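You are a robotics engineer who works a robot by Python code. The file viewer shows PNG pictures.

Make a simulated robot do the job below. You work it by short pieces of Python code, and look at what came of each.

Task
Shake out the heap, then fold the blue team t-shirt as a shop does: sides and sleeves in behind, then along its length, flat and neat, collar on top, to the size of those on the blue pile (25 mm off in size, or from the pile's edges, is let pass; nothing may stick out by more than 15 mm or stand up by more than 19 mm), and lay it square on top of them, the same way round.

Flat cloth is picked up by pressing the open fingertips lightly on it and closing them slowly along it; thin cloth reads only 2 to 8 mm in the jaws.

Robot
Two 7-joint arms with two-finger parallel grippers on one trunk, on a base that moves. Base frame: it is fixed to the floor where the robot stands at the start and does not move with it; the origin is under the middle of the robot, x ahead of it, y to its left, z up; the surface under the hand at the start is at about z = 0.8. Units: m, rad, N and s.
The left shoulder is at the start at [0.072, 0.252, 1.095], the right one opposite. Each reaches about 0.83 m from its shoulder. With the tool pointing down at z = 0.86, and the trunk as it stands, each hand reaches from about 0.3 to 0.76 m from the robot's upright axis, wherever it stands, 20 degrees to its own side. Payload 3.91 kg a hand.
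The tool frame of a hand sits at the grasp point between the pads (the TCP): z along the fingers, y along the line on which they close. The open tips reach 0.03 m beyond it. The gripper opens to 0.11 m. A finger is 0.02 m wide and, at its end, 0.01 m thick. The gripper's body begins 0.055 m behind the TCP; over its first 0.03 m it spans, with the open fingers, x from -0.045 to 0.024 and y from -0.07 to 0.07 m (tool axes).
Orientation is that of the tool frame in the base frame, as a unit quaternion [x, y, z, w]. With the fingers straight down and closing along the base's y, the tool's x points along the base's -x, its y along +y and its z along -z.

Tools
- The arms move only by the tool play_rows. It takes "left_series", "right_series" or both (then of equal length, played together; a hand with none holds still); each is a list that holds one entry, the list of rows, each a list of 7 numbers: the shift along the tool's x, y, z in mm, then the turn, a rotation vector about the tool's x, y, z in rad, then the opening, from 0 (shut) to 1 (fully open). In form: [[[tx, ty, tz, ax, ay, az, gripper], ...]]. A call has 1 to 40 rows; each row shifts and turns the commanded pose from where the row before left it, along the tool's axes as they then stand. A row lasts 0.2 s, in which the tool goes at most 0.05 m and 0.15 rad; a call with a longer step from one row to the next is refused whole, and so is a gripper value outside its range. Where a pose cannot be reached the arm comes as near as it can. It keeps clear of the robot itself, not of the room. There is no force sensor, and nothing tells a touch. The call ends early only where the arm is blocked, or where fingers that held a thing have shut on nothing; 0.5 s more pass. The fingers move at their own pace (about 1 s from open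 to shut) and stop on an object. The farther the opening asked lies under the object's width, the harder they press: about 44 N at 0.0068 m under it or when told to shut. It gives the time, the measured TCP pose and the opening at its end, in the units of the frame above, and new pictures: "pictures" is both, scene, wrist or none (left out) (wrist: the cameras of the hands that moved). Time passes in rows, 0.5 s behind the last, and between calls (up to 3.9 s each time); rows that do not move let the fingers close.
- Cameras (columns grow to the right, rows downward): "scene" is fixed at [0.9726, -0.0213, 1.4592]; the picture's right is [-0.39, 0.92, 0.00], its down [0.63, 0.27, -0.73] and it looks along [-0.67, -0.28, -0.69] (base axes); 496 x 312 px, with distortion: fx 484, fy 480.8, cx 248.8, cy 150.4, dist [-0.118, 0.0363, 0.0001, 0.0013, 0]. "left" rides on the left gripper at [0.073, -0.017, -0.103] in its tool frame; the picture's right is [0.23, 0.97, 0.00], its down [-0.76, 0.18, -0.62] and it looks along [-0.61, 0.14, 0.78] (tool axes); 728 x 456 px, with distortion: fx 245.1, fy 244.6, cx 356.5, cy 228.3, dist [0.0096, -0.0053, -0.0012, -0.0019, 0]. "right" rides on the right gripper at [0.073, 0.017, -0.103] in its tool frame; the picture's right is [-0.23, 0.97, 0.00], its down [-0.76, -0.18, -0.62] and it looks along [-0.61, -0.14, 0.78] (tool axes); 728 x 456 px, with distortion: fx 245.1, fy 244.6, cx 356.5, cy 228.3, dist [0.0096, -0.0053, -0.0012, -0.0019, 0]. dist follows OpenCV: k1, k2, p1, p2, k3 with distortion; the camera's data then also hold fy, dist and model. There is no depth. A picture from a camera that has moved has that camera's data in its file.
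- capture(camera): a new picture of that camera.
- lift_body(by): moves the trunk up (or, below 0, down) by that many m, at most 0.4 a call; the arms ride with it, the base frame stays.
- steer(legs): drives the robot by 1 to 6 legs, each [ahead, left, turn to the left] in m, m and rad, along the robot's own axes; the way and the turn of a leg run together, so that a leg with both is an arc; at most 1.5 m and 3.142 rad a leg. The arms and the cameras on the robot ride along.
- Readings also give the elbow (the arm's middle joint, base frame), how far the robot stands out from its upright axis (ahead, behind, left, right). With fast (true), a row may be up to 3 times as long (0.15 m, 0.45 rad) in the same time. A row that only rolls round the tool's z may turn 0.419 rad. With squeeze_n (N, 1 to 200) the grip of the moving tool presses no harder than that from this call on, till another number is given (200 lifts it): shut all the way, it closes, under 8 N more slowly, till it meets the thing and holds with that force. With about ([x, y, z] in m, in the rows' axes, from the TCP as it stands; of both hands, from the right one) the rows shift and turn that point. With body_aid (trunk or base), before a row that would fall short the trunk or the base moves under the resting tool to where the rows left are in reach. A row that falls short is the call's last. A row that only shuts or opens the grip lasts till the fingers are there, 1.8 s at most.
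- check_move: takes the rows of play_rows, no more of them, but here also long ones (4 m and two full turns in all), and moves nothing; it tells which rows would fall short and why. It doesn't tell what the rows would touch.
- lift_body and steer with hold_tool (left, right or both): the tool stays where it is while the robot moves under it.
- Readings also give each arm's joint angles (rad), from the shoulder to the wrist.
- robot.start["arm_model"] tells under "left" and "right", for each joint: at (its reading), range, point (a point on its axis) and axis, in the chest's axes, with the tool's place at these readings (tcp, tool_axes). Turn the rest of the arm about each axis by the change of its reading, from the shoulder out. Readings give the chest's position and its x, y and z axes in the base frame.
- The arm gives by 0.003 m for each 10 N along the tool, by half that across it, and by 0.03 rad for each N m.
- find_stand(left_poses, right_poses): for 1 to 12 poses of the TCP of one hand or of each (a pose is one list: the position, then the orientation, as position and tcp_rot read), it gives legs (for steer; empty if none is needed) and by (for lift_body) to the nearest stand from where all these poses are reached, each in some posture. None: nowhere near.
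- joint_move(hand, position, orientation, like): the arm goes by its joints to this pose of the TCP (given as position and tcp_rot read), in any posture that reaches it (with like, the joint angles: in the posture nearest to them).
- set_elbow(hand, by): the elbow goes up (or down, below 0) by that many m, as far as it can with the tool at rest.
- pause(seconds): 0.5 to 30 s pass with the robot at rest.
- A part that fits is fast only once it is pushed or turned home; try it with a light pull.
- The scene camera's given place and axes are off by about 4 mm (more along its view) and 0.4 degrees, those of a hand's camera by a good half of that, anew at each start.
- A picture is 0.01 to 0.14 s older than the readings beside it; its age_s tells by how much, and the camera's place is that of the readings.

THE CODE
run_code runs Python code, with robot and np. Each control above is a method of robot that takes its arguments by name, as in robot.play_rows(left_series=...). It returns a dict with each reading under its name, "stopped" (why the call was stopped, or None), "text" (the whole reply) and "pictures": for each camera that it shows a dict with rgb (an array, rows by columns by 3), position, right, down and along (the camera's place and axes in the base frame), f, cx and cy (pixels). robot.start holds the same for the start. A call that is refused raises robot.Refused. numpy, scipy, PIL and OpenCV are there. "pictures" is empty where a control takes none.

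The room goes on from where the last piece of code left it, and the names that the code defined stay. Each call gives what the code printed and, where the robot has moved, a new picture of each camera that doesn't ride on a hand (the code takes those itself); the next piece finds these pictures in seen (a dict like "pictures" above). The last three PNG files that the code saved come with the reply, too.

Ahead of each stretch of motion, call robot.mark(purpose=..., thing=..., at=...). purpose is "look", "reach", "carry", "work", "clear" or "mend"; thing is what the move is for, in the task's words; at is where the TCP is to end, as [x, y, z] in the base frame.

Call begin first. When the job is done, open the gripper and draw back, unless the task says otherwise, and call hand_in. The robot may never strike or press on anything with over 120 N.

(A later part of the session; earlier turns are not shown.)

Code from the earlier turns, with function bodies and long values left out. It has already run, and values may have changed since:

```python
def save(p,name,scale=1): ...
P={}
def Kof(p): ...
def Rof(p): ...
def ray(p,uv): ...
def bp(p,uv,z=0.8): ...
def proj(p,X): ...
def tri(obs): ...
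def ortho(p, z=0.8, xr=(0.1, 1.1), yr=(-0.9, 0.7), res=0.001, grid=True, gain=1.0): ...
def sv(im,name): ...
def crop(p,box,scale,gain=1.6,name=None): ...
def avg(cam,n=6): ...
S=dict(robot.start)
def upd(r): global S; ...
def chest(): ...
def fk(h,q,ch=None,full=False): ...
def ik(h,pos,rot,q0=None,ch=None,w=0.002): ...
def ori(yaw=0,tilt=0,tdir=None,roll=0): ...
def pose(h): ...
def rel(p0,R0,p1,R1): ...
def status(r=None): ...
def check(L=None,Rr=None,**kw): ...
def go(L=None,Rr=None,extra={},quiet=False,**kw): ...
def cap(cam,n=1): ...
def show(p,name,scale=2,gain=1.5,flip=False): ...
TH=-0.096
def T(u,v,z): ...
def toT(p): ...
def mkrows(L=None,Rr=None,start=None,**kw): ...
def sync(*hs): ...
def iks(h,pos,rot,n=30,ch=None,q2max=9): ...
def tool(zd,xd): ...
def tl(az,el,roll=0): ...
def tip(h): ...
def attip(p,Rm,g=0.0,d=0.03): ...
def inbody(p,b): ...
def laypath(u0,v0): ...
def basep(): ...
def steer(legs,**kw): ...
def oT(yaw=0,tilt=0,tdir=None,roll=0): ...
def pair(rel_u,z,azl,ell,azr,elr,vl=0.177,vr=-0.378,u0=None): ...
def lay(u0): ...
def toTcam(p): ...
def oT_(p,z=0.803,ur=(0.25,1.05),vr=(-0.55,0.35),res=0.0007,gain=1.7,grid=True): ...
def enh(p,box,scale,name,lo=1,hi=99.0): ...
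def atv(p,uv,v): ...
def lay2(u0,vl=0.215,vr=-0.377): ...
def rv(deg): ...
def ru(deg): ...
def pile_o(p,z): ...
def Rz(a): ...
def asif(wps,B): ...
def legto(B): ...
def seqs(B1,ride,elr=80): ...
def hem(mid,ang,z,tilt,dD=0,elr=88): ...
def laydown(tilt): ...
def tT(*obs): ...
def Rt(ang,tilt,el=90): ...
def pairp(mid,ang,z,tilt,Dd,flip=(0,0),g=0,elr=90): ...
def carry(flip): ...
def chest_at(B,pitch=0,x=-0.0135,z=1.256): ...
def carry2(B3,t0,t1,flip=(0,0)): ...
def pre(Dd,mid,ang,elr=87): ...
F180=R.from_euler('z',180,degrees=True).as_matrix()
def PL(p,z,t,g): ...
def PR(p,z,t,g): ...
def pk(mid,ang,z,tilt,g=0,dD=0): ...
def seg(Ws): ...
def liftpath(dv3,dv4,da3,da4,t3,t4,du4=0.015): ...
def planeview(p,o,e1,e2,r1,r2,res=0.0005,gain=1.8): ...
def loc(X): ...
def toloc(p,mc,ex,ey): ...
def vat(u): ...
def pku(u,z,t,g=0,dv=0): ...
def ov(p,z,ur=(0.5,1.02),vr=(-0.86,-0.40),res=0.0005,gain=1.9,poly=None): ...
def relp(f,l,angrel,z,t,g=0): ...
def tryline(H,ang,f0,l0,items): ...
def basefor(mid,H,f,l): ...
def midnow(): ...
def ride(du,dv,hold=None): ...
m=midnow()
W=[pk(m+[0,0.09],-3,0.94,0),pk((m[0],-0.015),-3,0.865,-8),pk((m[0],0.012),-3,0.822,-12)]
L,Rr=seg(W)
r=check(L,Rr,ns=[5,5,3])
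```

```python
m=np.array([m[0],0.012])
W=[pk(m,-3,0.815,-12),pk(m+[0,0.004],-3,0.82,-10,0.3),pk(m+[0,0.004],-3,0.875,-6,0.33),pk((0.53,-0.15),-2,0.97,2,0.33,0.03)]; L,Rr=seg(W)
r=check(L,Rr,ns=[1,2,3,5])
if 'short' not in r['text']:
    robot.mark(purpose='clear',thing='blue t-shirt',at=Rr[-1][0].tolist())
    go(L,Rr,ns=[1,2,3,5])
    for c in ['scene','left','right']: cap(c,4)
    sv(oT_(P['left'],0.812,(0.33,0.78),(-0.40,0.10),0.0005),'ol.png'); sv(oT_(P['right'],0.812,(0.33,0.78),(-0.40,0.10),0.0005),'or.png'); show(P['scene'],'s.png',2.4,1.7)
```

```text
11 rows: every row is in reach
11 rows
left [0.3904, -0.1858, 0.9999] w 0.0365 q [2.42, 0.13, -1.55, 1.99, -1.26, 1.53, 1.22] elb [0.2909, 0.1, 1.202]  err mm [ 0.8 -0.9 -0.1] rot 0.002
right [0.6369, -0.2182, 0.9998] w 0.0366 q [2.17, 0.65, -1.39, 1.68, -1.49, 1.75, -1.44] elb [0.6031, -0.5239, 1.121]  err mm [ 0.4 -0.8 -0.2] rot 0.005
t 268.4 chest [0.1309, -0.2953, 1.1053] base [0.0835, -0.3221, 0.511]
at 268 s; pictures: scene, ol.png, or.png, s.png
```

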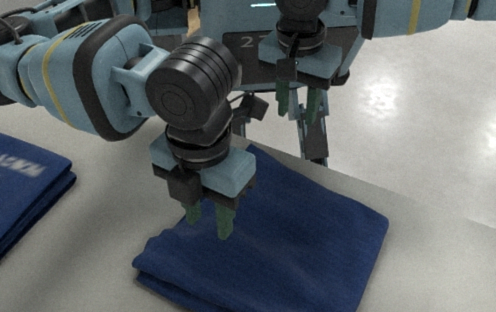

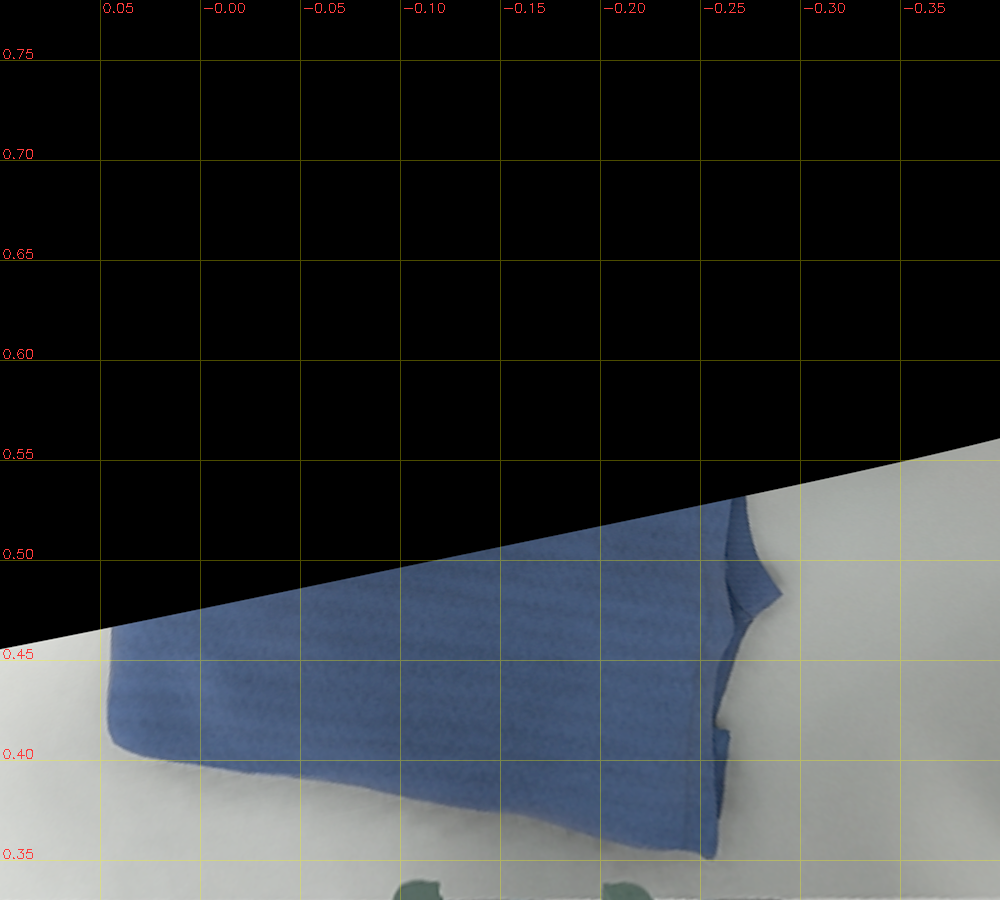

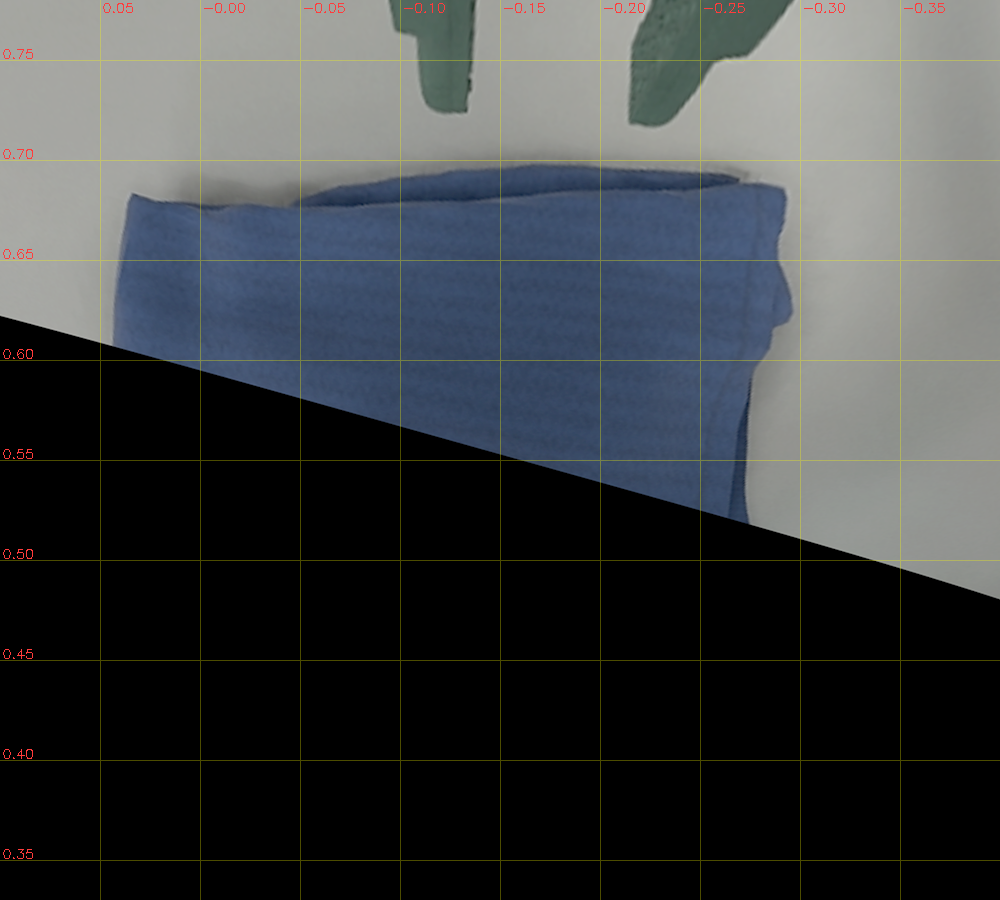

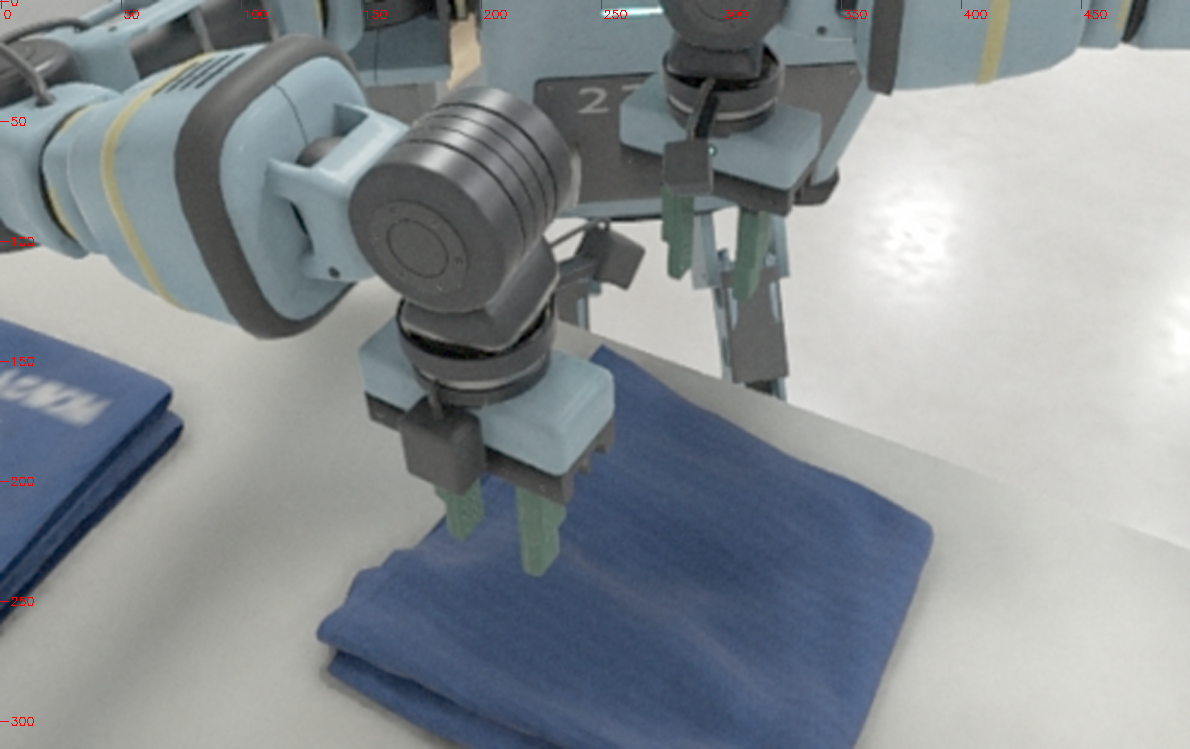

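```python
def PLx(p,z,t,g,ang=0,el=90): return attip(T(*p,z),Rt(ang,t,el),g)
def PRx(p,z,t,g,ang=0,el=90): return attip(T(*p,z),Rt(ang,t,el)@F180,g)
B6=(0.062,-0.465,34.8)
gl=np.array([0.378,-0.248]); gr=np.array([0.668,-0.283])
L=[PLx(gl,0.87,5,0.33,-2),PLx(gl,0.805,5,0.33,-2),PLx(gl+[0,-0.09],0.82,5,0,-2),PLx(gl+[0,0.02],1.0,0,0,-2),PLx(gl+[0.01,0.13],0.815,-10,0,-2)]
Rr=[PRx(gr,0.87,5,0.26,-2),PRx(gr,0.805,5,0.26,-2),PRx(gr+[0,-0.09],0.82,5,0,-2),PRx(gr+[0,0.02],1.0,0,0,-2),PRx(gr+[0.01,0.13],0.815,-10,0,-2)]
r=check(asif(L,B6),asif(Rr,B6),step=0.05)
if 'short' not in r['text']:
    robot.mark(purpose='mend',thing='blue t-shirt: reach the hem corners to open the length fold',at=Rr[1][0].tolist())
    b=toT(basep()[0]); ride(B6[0]-b[0],B6[1]-b[1])
    go(L[:1],Rr[:1],ns=[4])
    for c in ['scene','left','right']: cap(c,4)
    sv(oT_(P['left'],0.805,(0.32,0.50),(-0.34,-0.14),0.0002),'ol.png'); sv(oT_(P['right'],0.808,(0.56,0.74),(-0.36,-0.16),0.0002),'or.png'); crop(P['scene'],(110,200,230,312),8,2.0,'a.png')
```

```text
17 rows: right hand would fall short: row 17 (row 17: the arm is stretched; short by 0.032 m and 0.017 rad; the last pose is in reach with the trunk moved by -0.15 m; with body_aid the robot looks for a place from which the rows are in reach)
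at 268 s; pictures: scene
```

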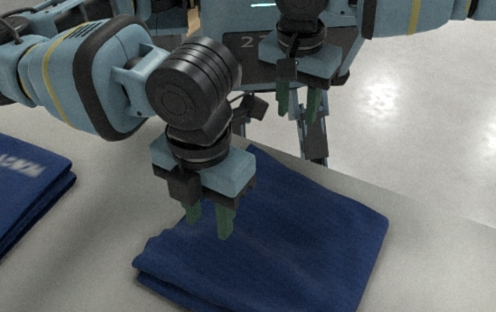

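```python
B6=(0.082,-0.47,34.8)
L=[PLx(gl,0.87,5,0.33,-2),PLx(gl,0.805,5,0.33,-2),PLx(gl+[0.01,-0.09],0.82,5,0,-2),PLx(gl+[0.01,0.02],1.0,0,0,-2),PLx(gl+[0.01,0.12],0.815,-8,0,-2)]
Rr=[PRx(gr,0.87,5,0.26,-2),PRx(gr,0.805,5,0.26,-2),PRx(gr+[0.01,-0.09],0.82,5,0,-2),PRx(gr+[0.01,0.02],1.0,0,0,-2),PRx(gr+[0.01,0.12],0.815,-8,0,-2,85)]
r=check(asif(L,B6),asif(Rr,B6),step=0.05)
if 'short' not in r['text']:
    robot.mark(purpose='mend',thing='blue t-shirt: reach the hem corners to open the length fold',at=Rr[1][0].tolist())
    b=toT(basep()[0]); ride(B6[0]-b[0],B6[1]-b[1])
    go(L[:1],Rr[:1],ns=[4])
    for c in ['scene','left','right']: cap(c,4)
    sv(oT_(P['left'],0.805,(0.32,0.50),(-0.34,-0.14),0.0002),'ol.png'); sv(oT_(P['right'],0.808,(0.56,0.74),(-0.36,-0.16),0.0002),'or.png'); crop(P['scene'],(110,200,230,312),8,2.0,'a.png')
```

```text
17 rows: every row is in reach
left [0.3437, -0.3408, 1.0002] w 0.0365 q [2.42, 0.13, -1.55, 1.99, -1.26, 1.53, 1.22] elb [0.244, -0.0551, 1.2019]  err mm [0. 0. 0.] rot 0.000
right [0.5905, -0.3729, 1.0002] w 0.0366 q [2.17, 0.65, -1.39, 1.68, -1.49, 1.75, -1.44] elb [0.5567, -0.6782, 1.121]  err mm [0. 0. 0.] rot 0.000
t 270.4 chest [0.0841, -0.4511, 1.1055] base [0.0375, -0.4789, 0.515]
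base in table frame [ 0.083 -0.473  0.   ] 0.611 stands out [0.58, 0.3, 0.32, 0.5]
4 rows
left [0.3531, -0.2843, 0.8996] w 0.0365 q [2.27, 0.23, -1.75, 2.05, -1.52, 1.45, 1.16] elb [0.236, -0.0209, 1.1481]  err mm [ 1.   1.4 -0.3] rot 0.005
right [0.6381, -0.347, 0.8997] w 0.0286 q [2.0, 0.6, -1.44, 1.5, -1.65, 1.55, -1.6] elb [0.557, -0.6608, 1.0708]  err mm [ 0.6  1.3 -0.2] rot 0.001
t 272.3 chest [0.0843, -0.4508, 1.1055] base [0.0374, -0.4792, 0.515]
at 272 s; pictures: scene, ol.png, or.png, a.png
```

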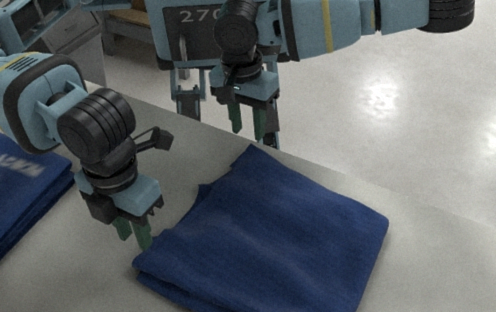

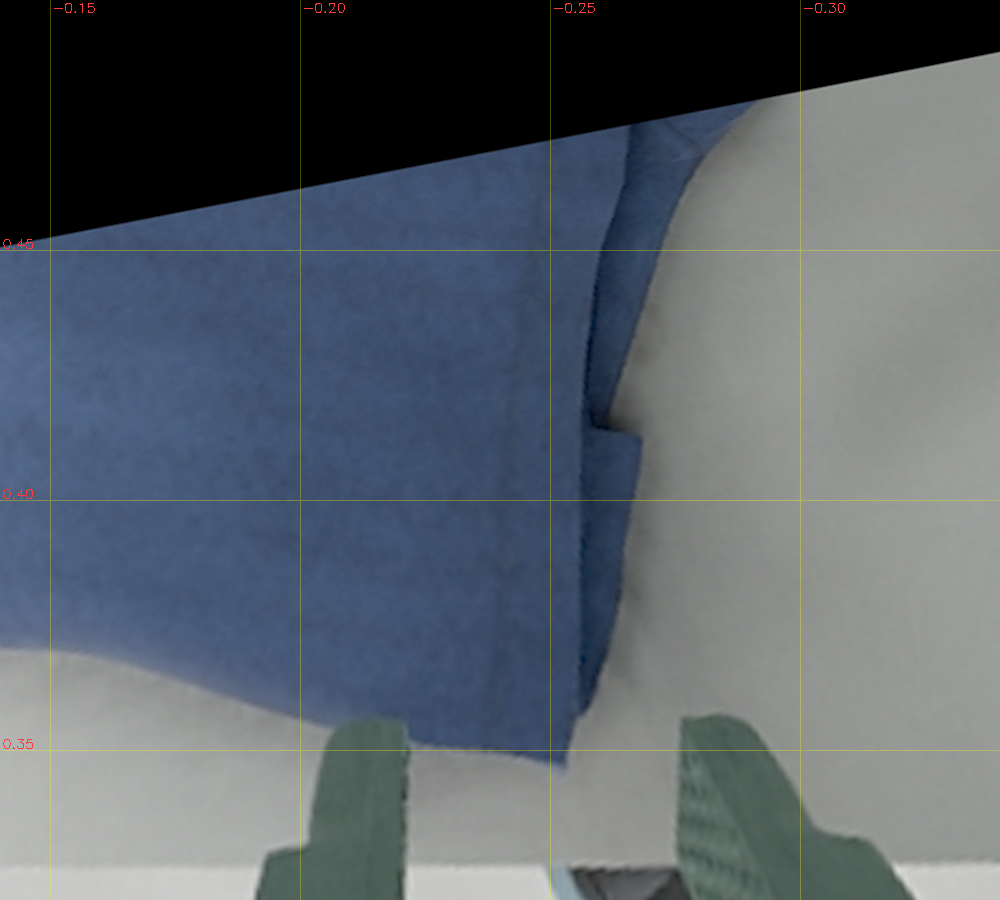

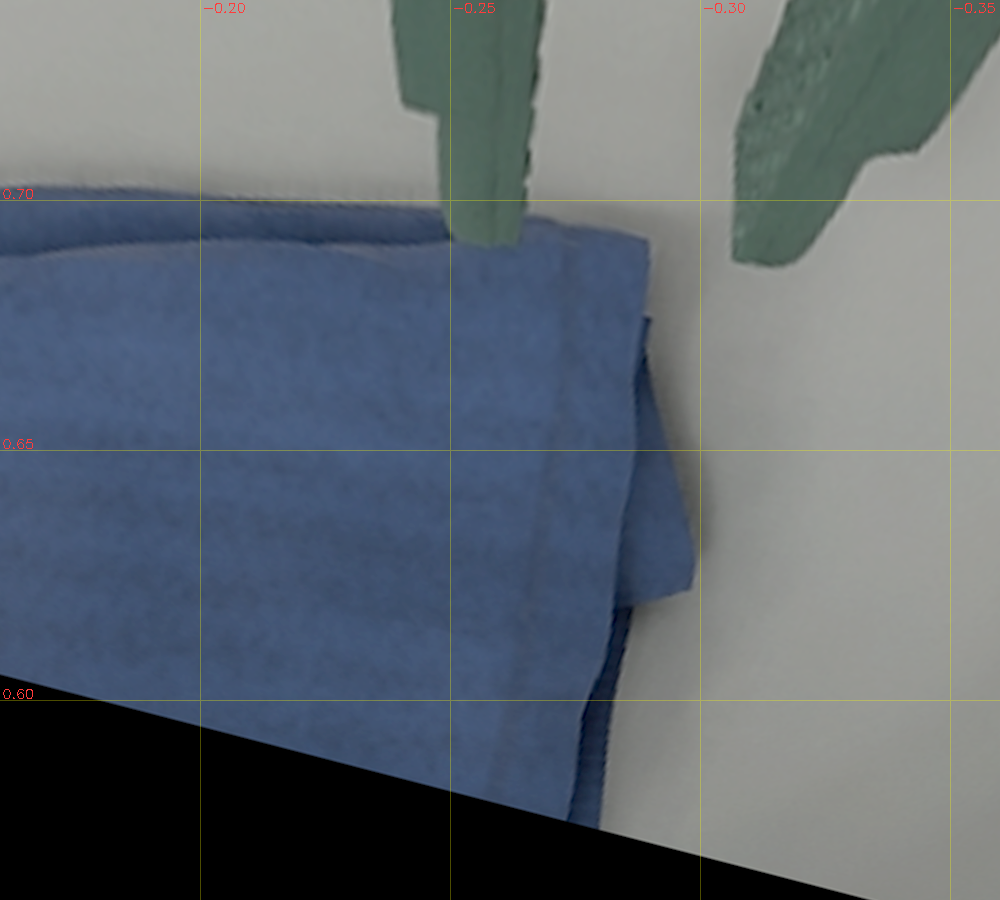

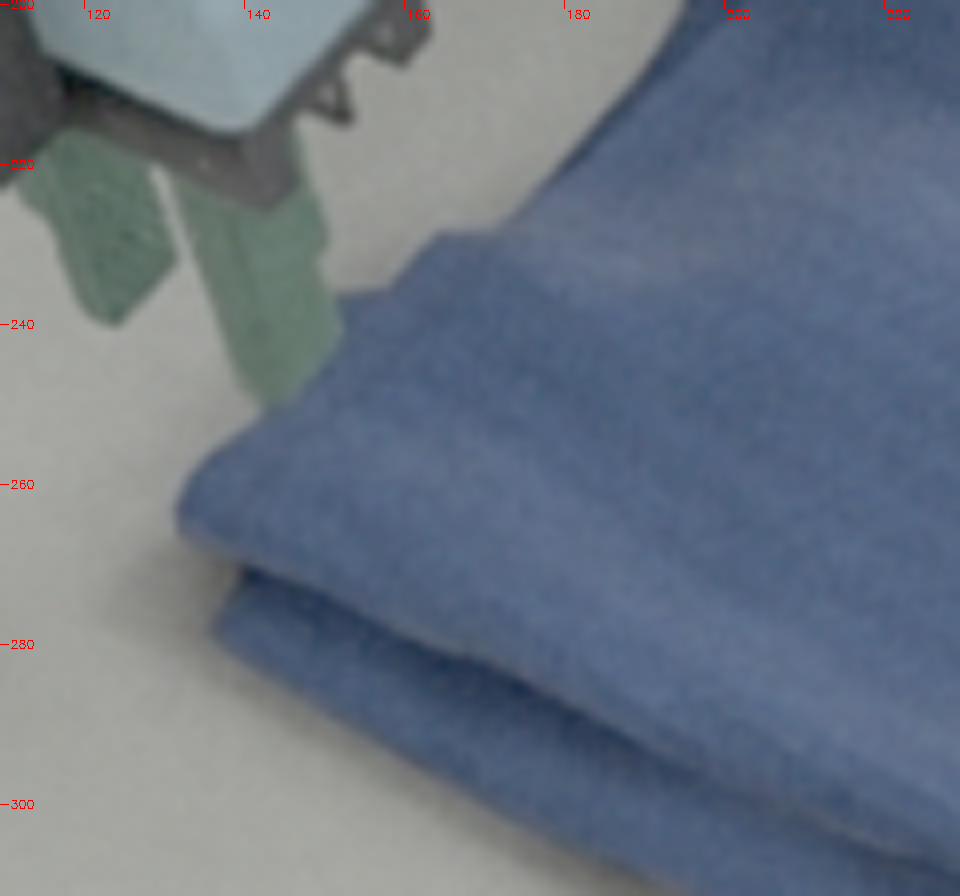

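```python
gl=np.array([0.378,-0.250]); gr=np.array([0.671,-0.282])
L=[PLx(gl,0.83,7,0.36,-2),PLx(gl,0.8055,7,0.36,-2)]; Rr=[PRx(gr,0.835,3,0.26,-2),PRx(gr,0.811,3,0.26,-2)]
r=check(L,Rr,ns=[2,3])
if 'short' not in r['text']:
    go(L,Rr,ns=[2,3])
    for c in ['scene','left','right']: cap(c,4)
    crop(P['left'],(240,60,480,240),4.5,1.8,'a.png'); crop(P['right'],(240,60,480,240),4.5,1.8,'b.png'); crop(P['scene'],(110,200,230,312),8,2.0,'c.png')
    print(toT(tip('left')),toT(tip('right')))
```

```text
5 rows: every row is in reach
5 rows
left [0.3528, -0.2872, 0.8369] w 0.0396 q [2.19, 0.18, -1.87, 2.02, -1.66, 1.38, 1.21] elb [0.2493, -0.0332, 1.117]  err mm [1.  1.5 1.6] rot 0.005
right [0.6411, -0.3447, 0.8412] w 0.0286 q [1.92, 0.57, -1.49, 1.44, -1.71, 1.48, -1.62] elb [0.554, -0.651, 1.0451]  err mm [0.4 1.9 0.2] rot 0.006
t 273.7 chest [0.0841, -0.451, 1.1055] base [0.0374, -0.4792, 0.515]
[ 0.37888579 -0.24845873  0.80711758] [ 0.67125467 -0.27991879  0.81125075]
at 274 s; pictures: scene, a.png, b.png, c.png
```

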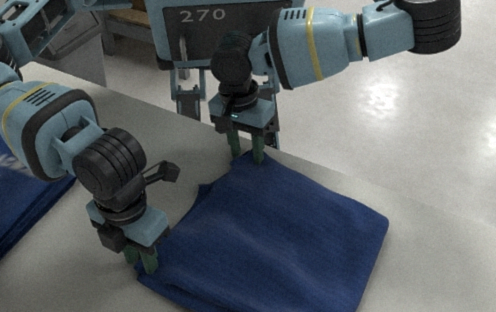

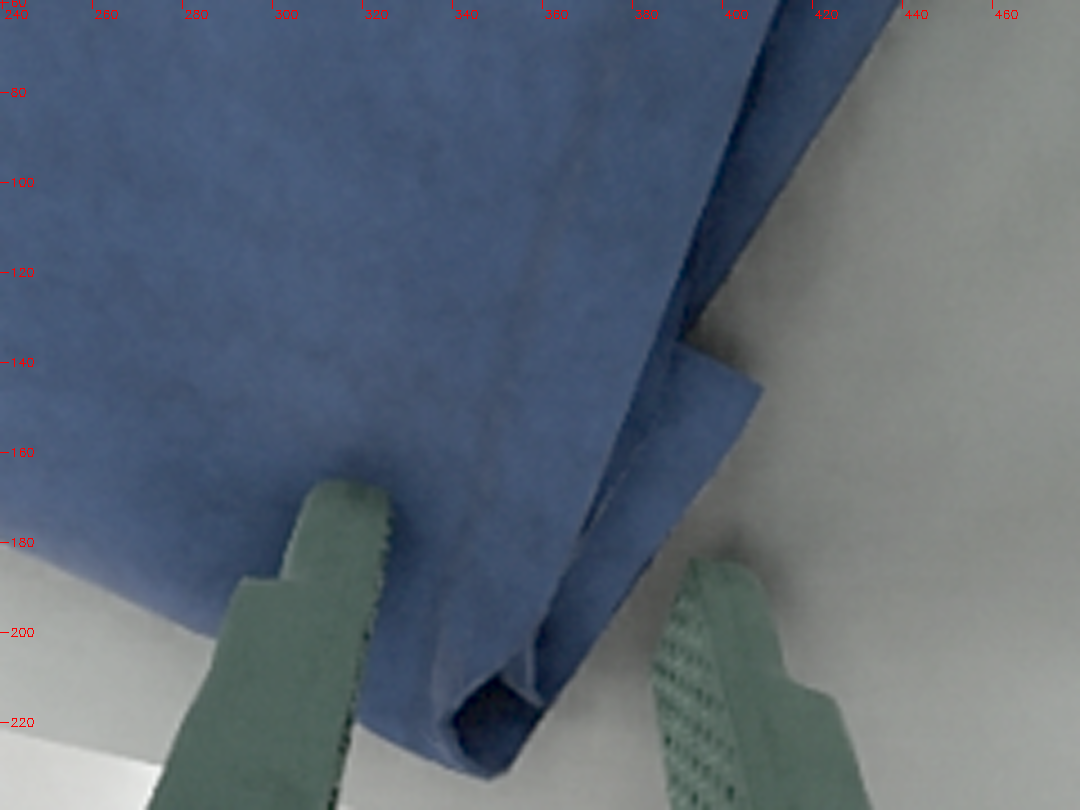

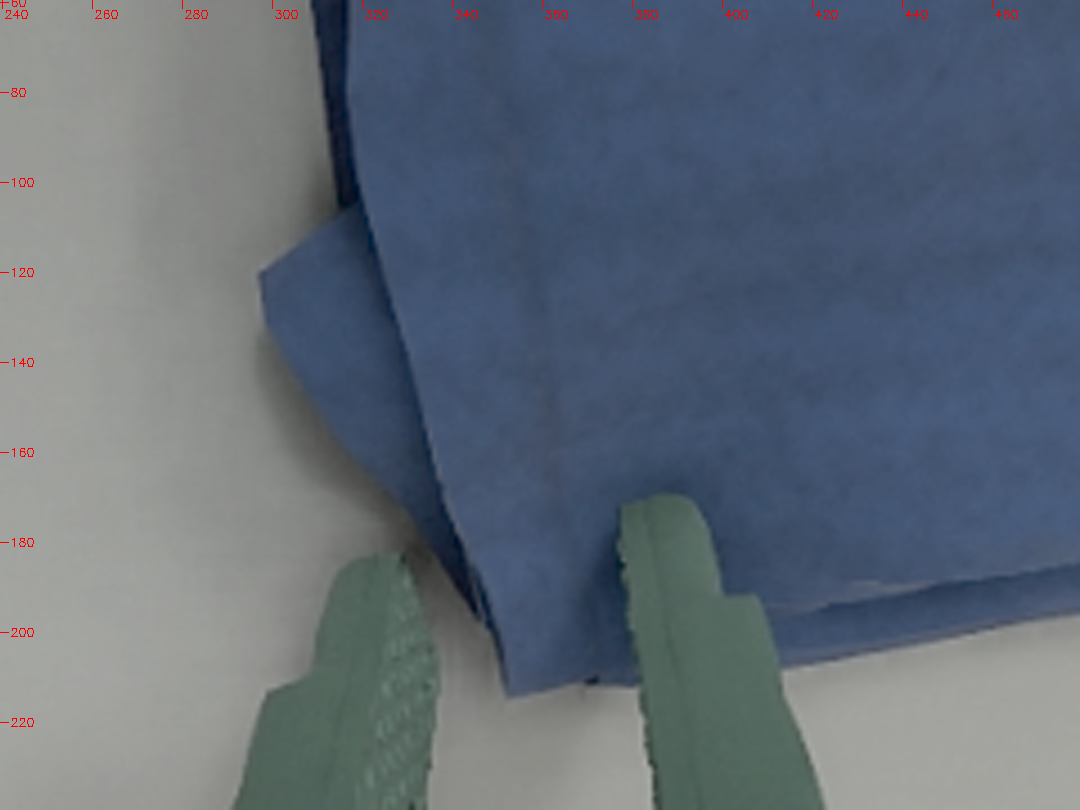

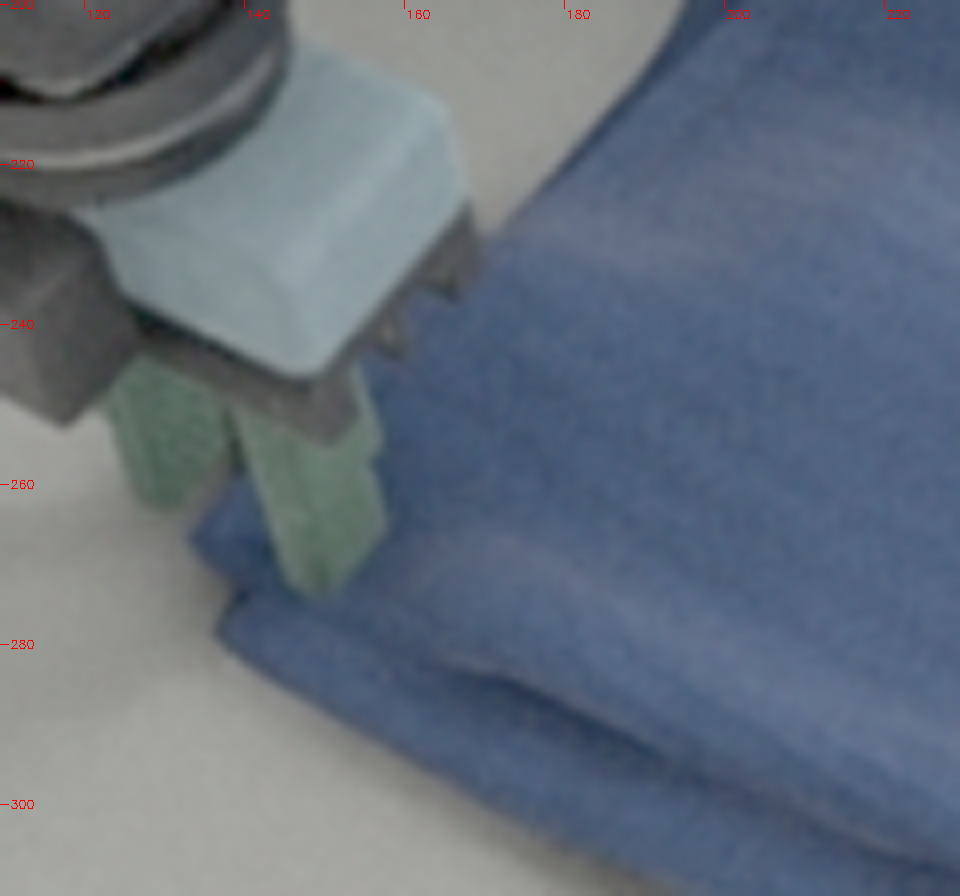

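```python
gl2=gl+[0.0006,0.0165]; gr2=gr+[0.0004,0.0115]
L=[PLx(gl2,0.805,10,0,-2),(None,None,0)]; Rr=[PRx(gr2,0.8105,3,0,-2),(None,None,0)]
L2=[PLx(gl2+[0.001,-0.01],0.811,8,0,-2),PLx(gl2+[0.012,-0.10],0.812,5,0,-2)]; R2=[PRx(gr2+[0.001,-0.01],0.8105,3,0,-2),PRx(gr2+[0.012,-0.10],0.8105,3,0,-2)]
r=check(L+L2,Rr+R2,ns=[6,1,1,6])
if 'short' not in r['text']:
    robot.mark(purpose='mend',thing='blue t-shirt: pinch the hem and slide the packet right',at=R2[-1][0].tolist())
    go(L,Rr,ns=[6,1])
    if S['left_grip_width']>0.0015 and S['right_grip_width']>0.0015: go(L2,R2,ns=[1,6])
    for c in ['scene','left','right']: cap(c,4)
    crop(P['left'],(240,20,520,240),4,1.8,'a.png'); crop(P['right'],(200,20,480,240),4,1.8,'b.png'); show(P['scene'],'s.png',2.4,1.7)
    print(toT(tip('left')),toT(tip('right')))
```

```text
14 rows: every row is in reach
7 rows
left [0.3548, -0.2743, 0.838] w 0.0056 q [2.21, 0.18, -1.89, 2.02, -1.67, 1.41, 1.2] elb [0.248, -0.0319, 1.1221]  err mm [ 1.  -0.4  3.5] rot 0.004
right [0.6429, -0.333, 0.8401] w 0.0025 q [1.92, 0.53, -1.49, 1.4, -1.72, 1.48, -1.63] elb [0.553, -0.638, 1.0451]  err mm [ 0.7  2.2 -0.4] rot 0.003
t 278.7 chest [0.0838, -0.4512, 1.1054] base [0.0374, -0.4792, 0.515]
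7 rows
left [0.3574, -0.3707, 0.8428] w 0.0034 q [2.15, -0.04, -1.81, 1.91, -1.62, 1.41, 1.31] elb [0.284, -0.0971, 1.1069]  err mm [0.9 1.3 0.9] rot 0.001
right [0.6452, -0.4334, 0.8399] w 0.0025 q [1.91, 0.82, -1.5, 1.66, -1.7, 1.46, -1.66] elb [0.5471, -0.7363, 1.052]  err mm [ 0.7  2.5 -0.6] rot 0.003
t 280.6 chest [0.0841, -0.4509, 1.1057] base [0.0374, -0.4792, 0.515]
[ 0.39138518 -0.33209391  0.81291668] [ 0.68390161 -0.3679353   0.80994433]
at 281 s; pictures: scene, a.png, b.png, s.png
```

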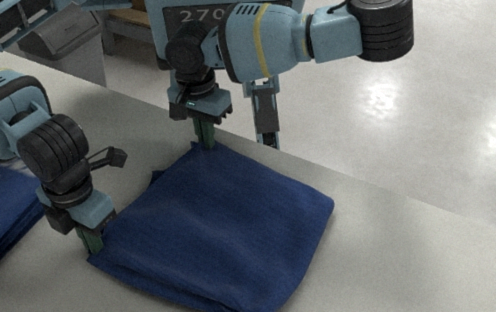

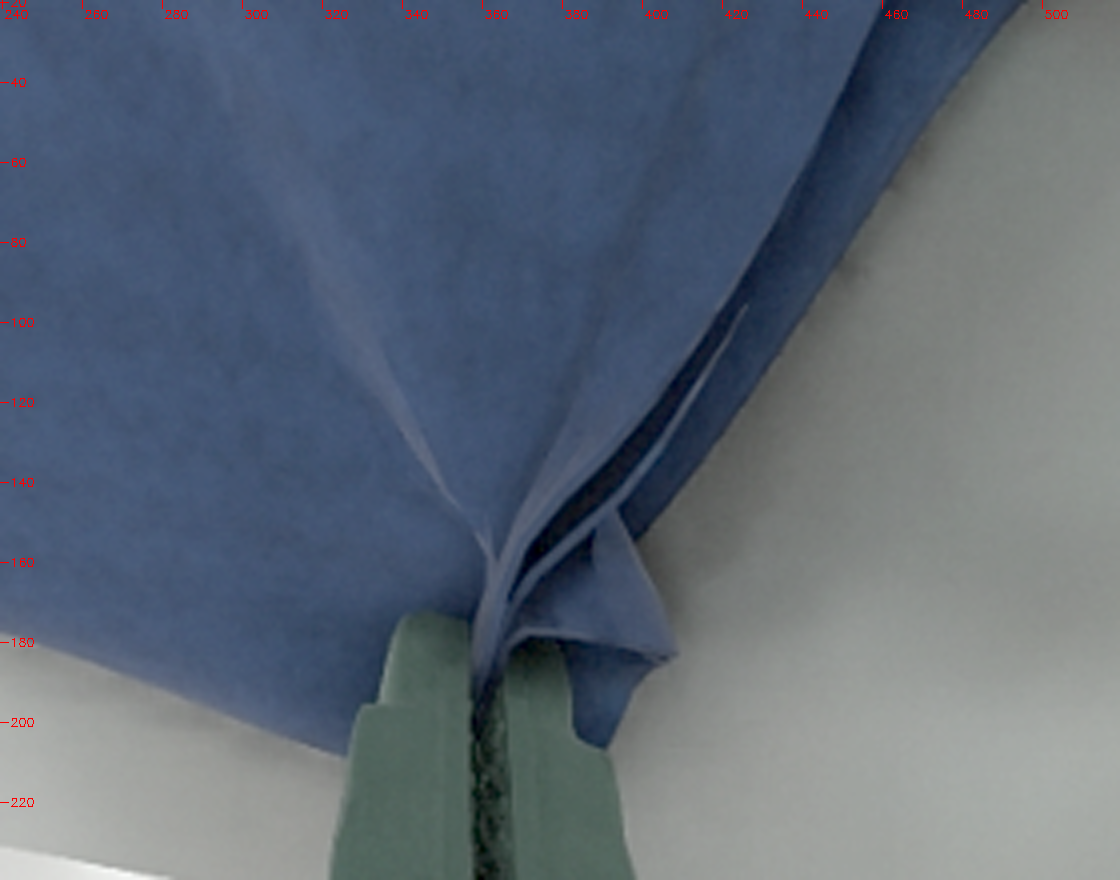

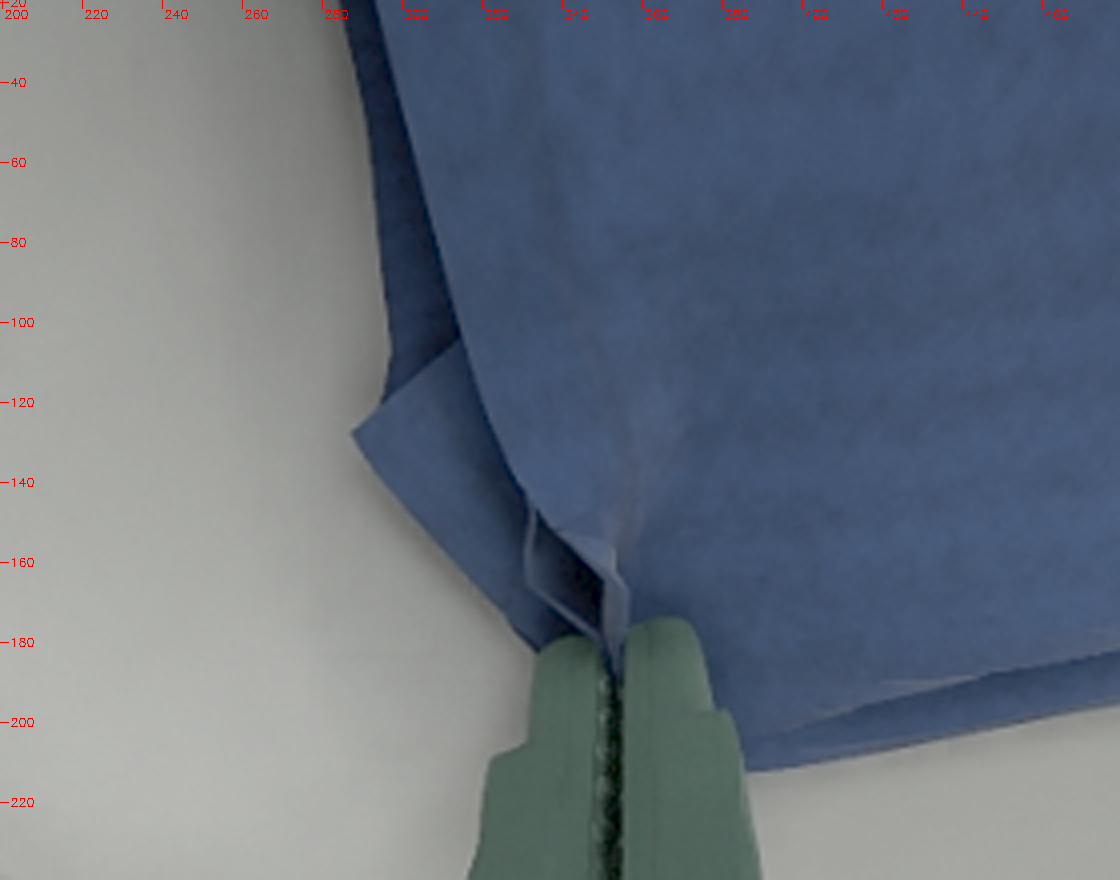

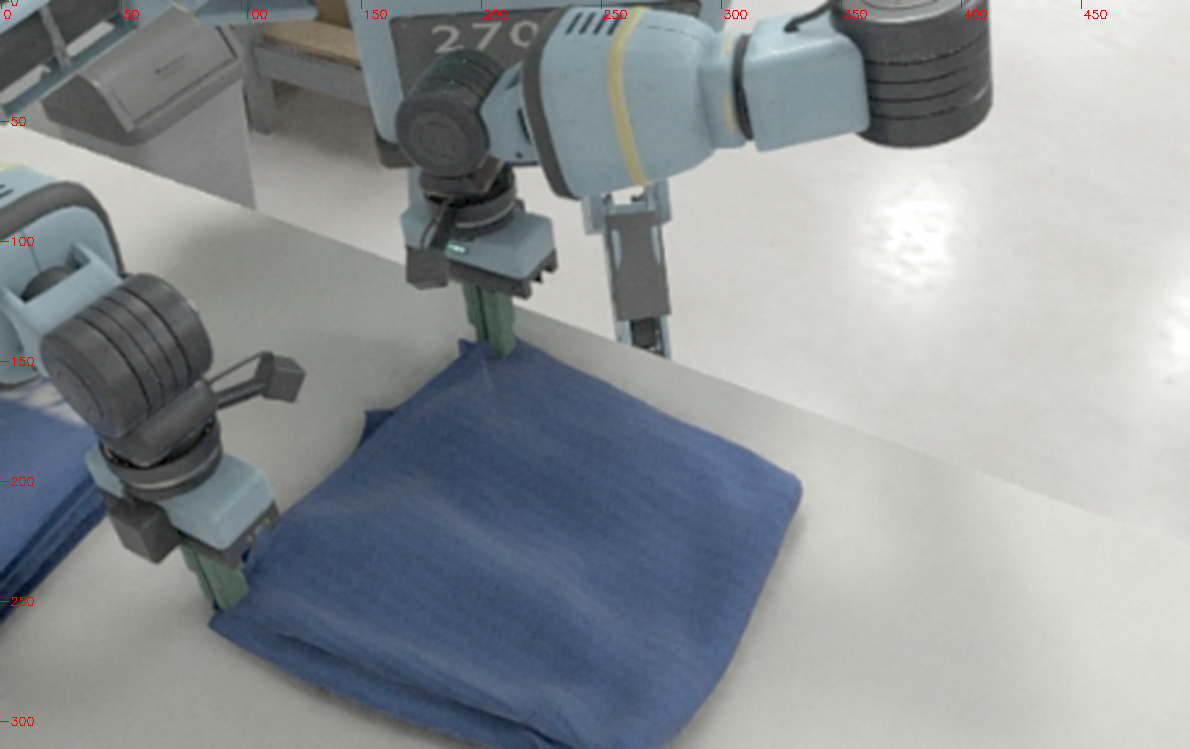

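```python
hl=gl2+[0.012,-0.10]; hr=gr2+[0.012,-0.10]
L=[PLx(hl+[0,0.008],0.86,3,0,-2),PLx(hl+[0.002,0.045],0.935,0,0,-2),PLx(hl+[0.004,0.10],1.0,-2,0,-2)]
Rr=[PRx(hr+[0,0.010],0.86,3,0,-2),PRx(hr+[0.002,0.052],0.935,0,0,-2),PRx(hr+[0.004,0.115],1.0,-2,0,-2)]
r=check(L,Rr,ns=[3,4,4])
if 'short' not in r['text']:
    robot.mark(purpose='mend',thing='blue t-shirt: open the length fold',at=Rr[-1][0].tolist())
    go(L,Rr,ns=[3,4,4])
    for c in ['scene','left','right']: cap(c,4)
    show(P['scene'],'s.png',2.4,1.7); show(P['left'],'l.png',1.5,1.6); show(P['right'],'r.png',1.5,1.6)
```

```text
11 rows: every row is in reach
11 rows
left [0.3715, -0.2684, 1.0301] w 0.0034 q [2.38, 0.32, -1.48, 1.91, -1.24, 1.62, 0.97] elb [0.208, -0.0029, 1.1878]  err mm [1.  0.8 0.1] rot 0.007
right [0.6612, -0.3175, 1.029] w 0.0025 q [2.24, 0.37, -1.42, 1.12, -1.55, 1.85, -1.74] elb [0.5462, -0.5861, 1.1441]  err mm [ 1.3  1.7 -1. ] rot 0.002
t 283.9 chest [0.0847, -0.4509, 1.1045] base [0.0374, -0.4792, 0.515]
at 284 s; pictures: scene, s.png, l.png, r.png
```

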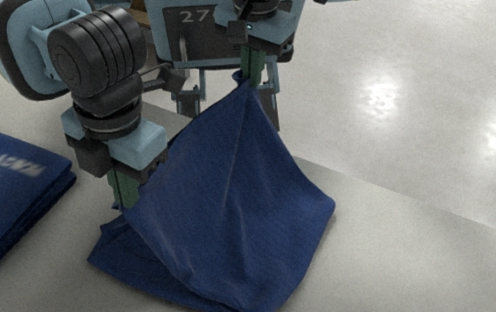

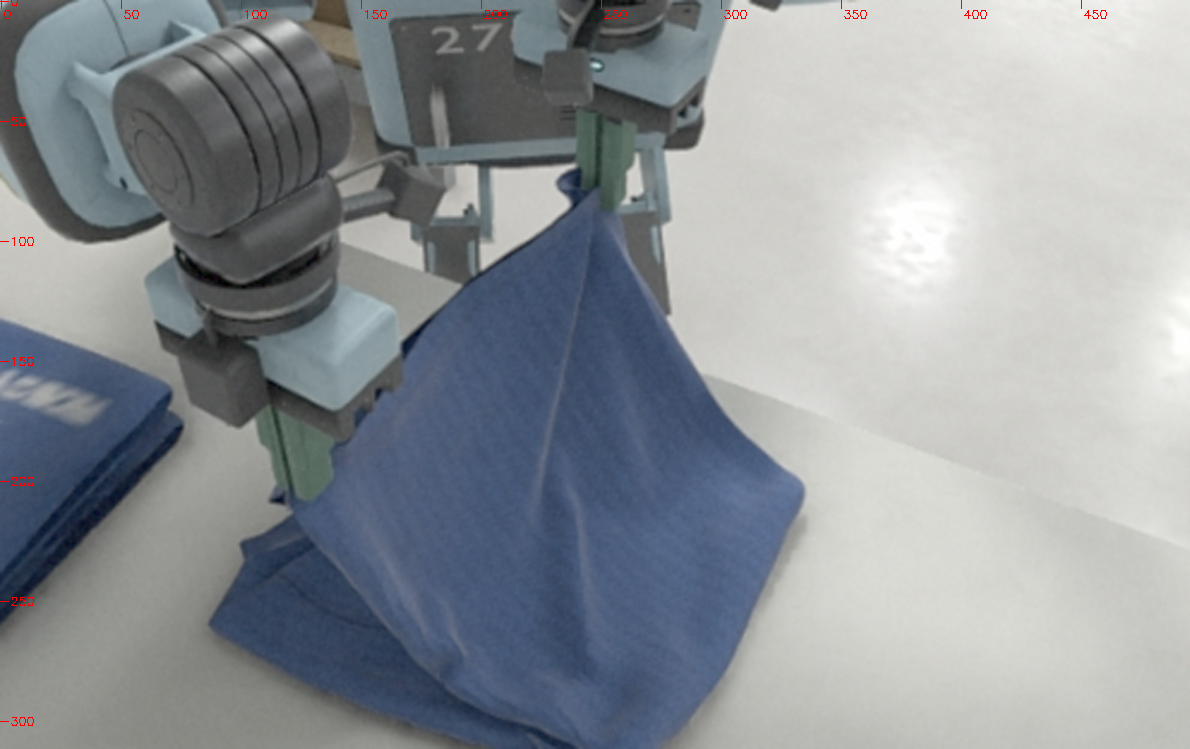

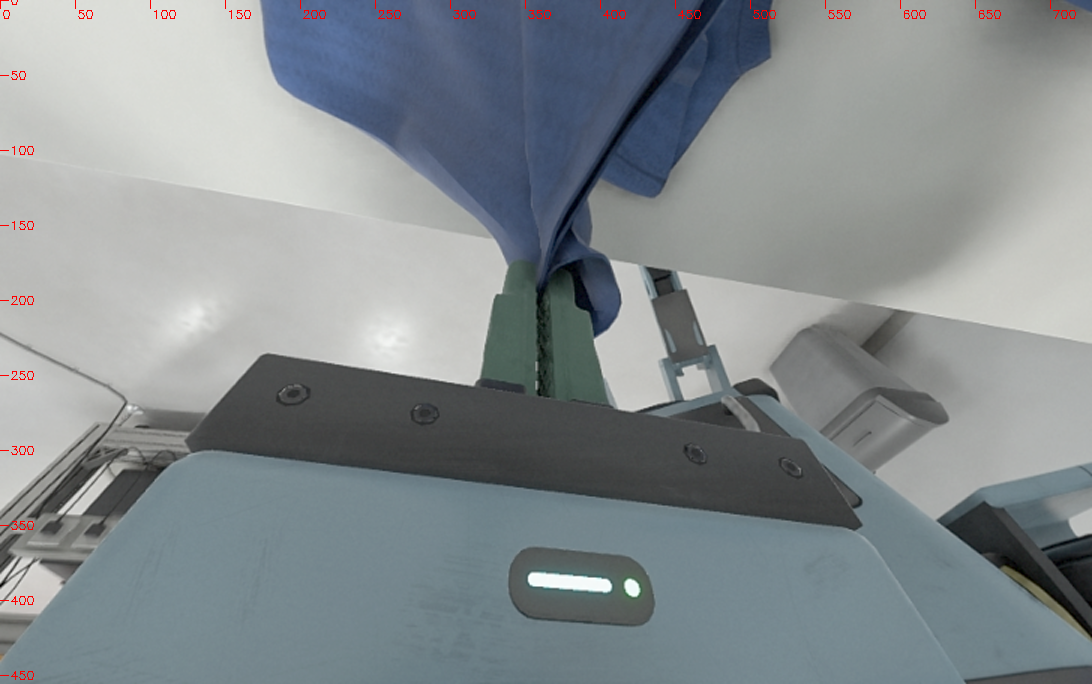

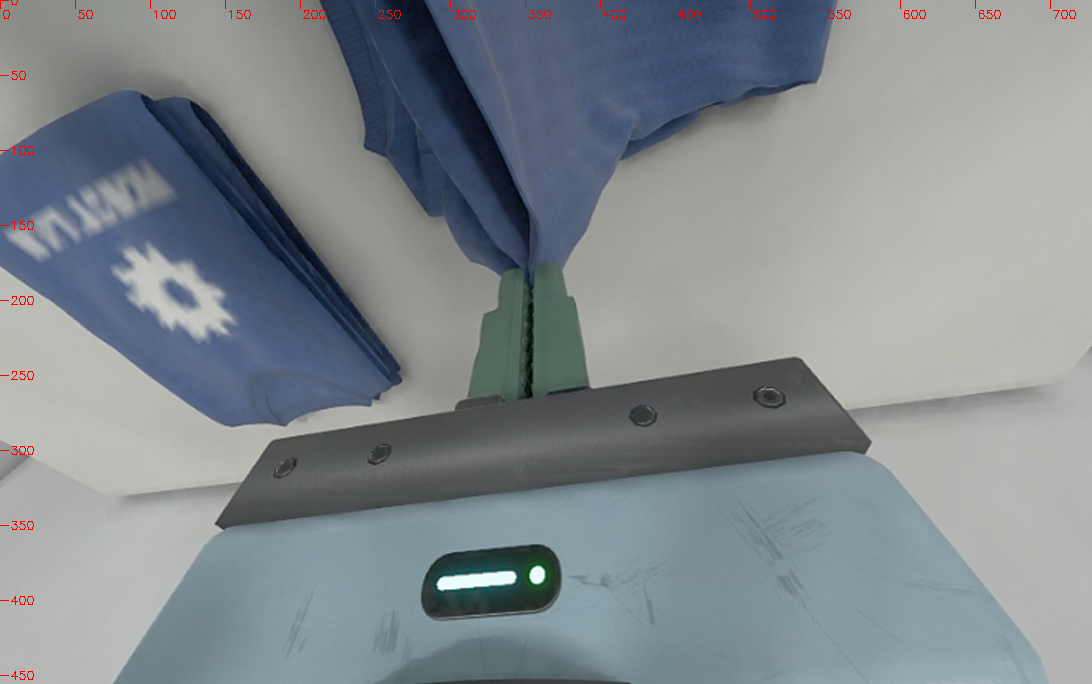

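```python
fl=np.array([0.392,0.222]); fr=np.array([0.684,0.244])
b=toT(basep()[0]); hd=np.degrees(basep()[1]-TH); B7=(b[0]+0.035,b[1]+0.39,hd)
L1=[PLx(hl+[0.0,0.105],0.97,-3,0,0)]; R1=[PRx(hr+[0.0,0.14],0.97,-3,0,0,86)]
L2=[PLx(fl+[0.01,-0.03],0.885,-6,0,2),PLx(fl+[0,-0.004],0.83,-8,0,3),PLx(fl,0.815,-8,0,3),PLx(fl+[0,0.035],0.815,0,0.2,3)]
R2=[PRx(fr+[0.01,-0.03],0.885,-6,0,2,83),PRx(fr+[0,-0.004],0.83,-8,0,3,82),PRx(fr,0.815,-8,0,3,82),PRx(fr+[0,0.03],0.815,2,0.2,3,82)]
r=check(L1+asif(L2,B7),R1+asif(R2,B7),step=0.04)
if 'short' not in r['text']:
    robot.mark(purpose='mend',thing='blue t-shirt: open the length fold',at=R2[2][0].tolist())
    go(L1,R1,ns=[2],quiet=True)
    ride(0.035,0.39)
    r=check(L2[:2],R2[:2],ns=[5,3])
    if 'short' not in r['text']: go(L2[:2],R2[:2],ns=[5,3])
    for c in ['scene','left','right']: cap(c,4)
    show(P['scene'],'s.png',2.4,1.7); show(P['left'],'l.png',1.5,1.6); show(P['right'],'r.png',1.5,1.6)
```

```text
9 rows: every row is in reach
left [0.445, 0.1195, 1.0] w 0.0034 q [2.33, 0.36, -1.52, 1.96, -1.29, 1.57, 1.0] elb [0.2811, 0.39, 1.1702]  err mm [0. 0. 0.] rot 0.000
right [0.7349, 0.0904, 0.9987] w 0.0025 q [2.2, 0.31, -1.46, 1.11, -1.62, 1.78, -1.74] elb [0.619, -0.1851, 1.1332]  err mm [0. 0. 0.] rot 0.000
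t 289.4 chest [0.1617, -0.0687, 1.1047] base [0.115, -0.096, 0.517]
base in table frame [ 0.124 -0.085  0.   ] 0.613 stands out [0.68, 0.3, 0.4, 0.4]
8 rows: every row is in reach
8 rows
left [0.4112, 0.1831, 0.8596] w 0.0034 q [2.07, 0.62, -1.7, 2.12, -1.58, 1.35, 0.93] elb [0.219, 0.4482, 1.0831]  err mm [-0.1 -0.5 -0.1] rot 0.001
right [0.6994, 0.1778, 0.8598] w 0.0025 q [2.02, -0.01, -1.6, 0.81, -1.77, 1.6, -1.77] elb [0.5731, -0.0871, 1.069]  err mm [-0.5  0.2  0.4] rot 0.009
t 291.5 chest [0.1617, -0.0691, 1.1044] base [0.1151, -0.0959, 0.517]
at 292 s; pictures: scene, s.png, l.png, r.png
```

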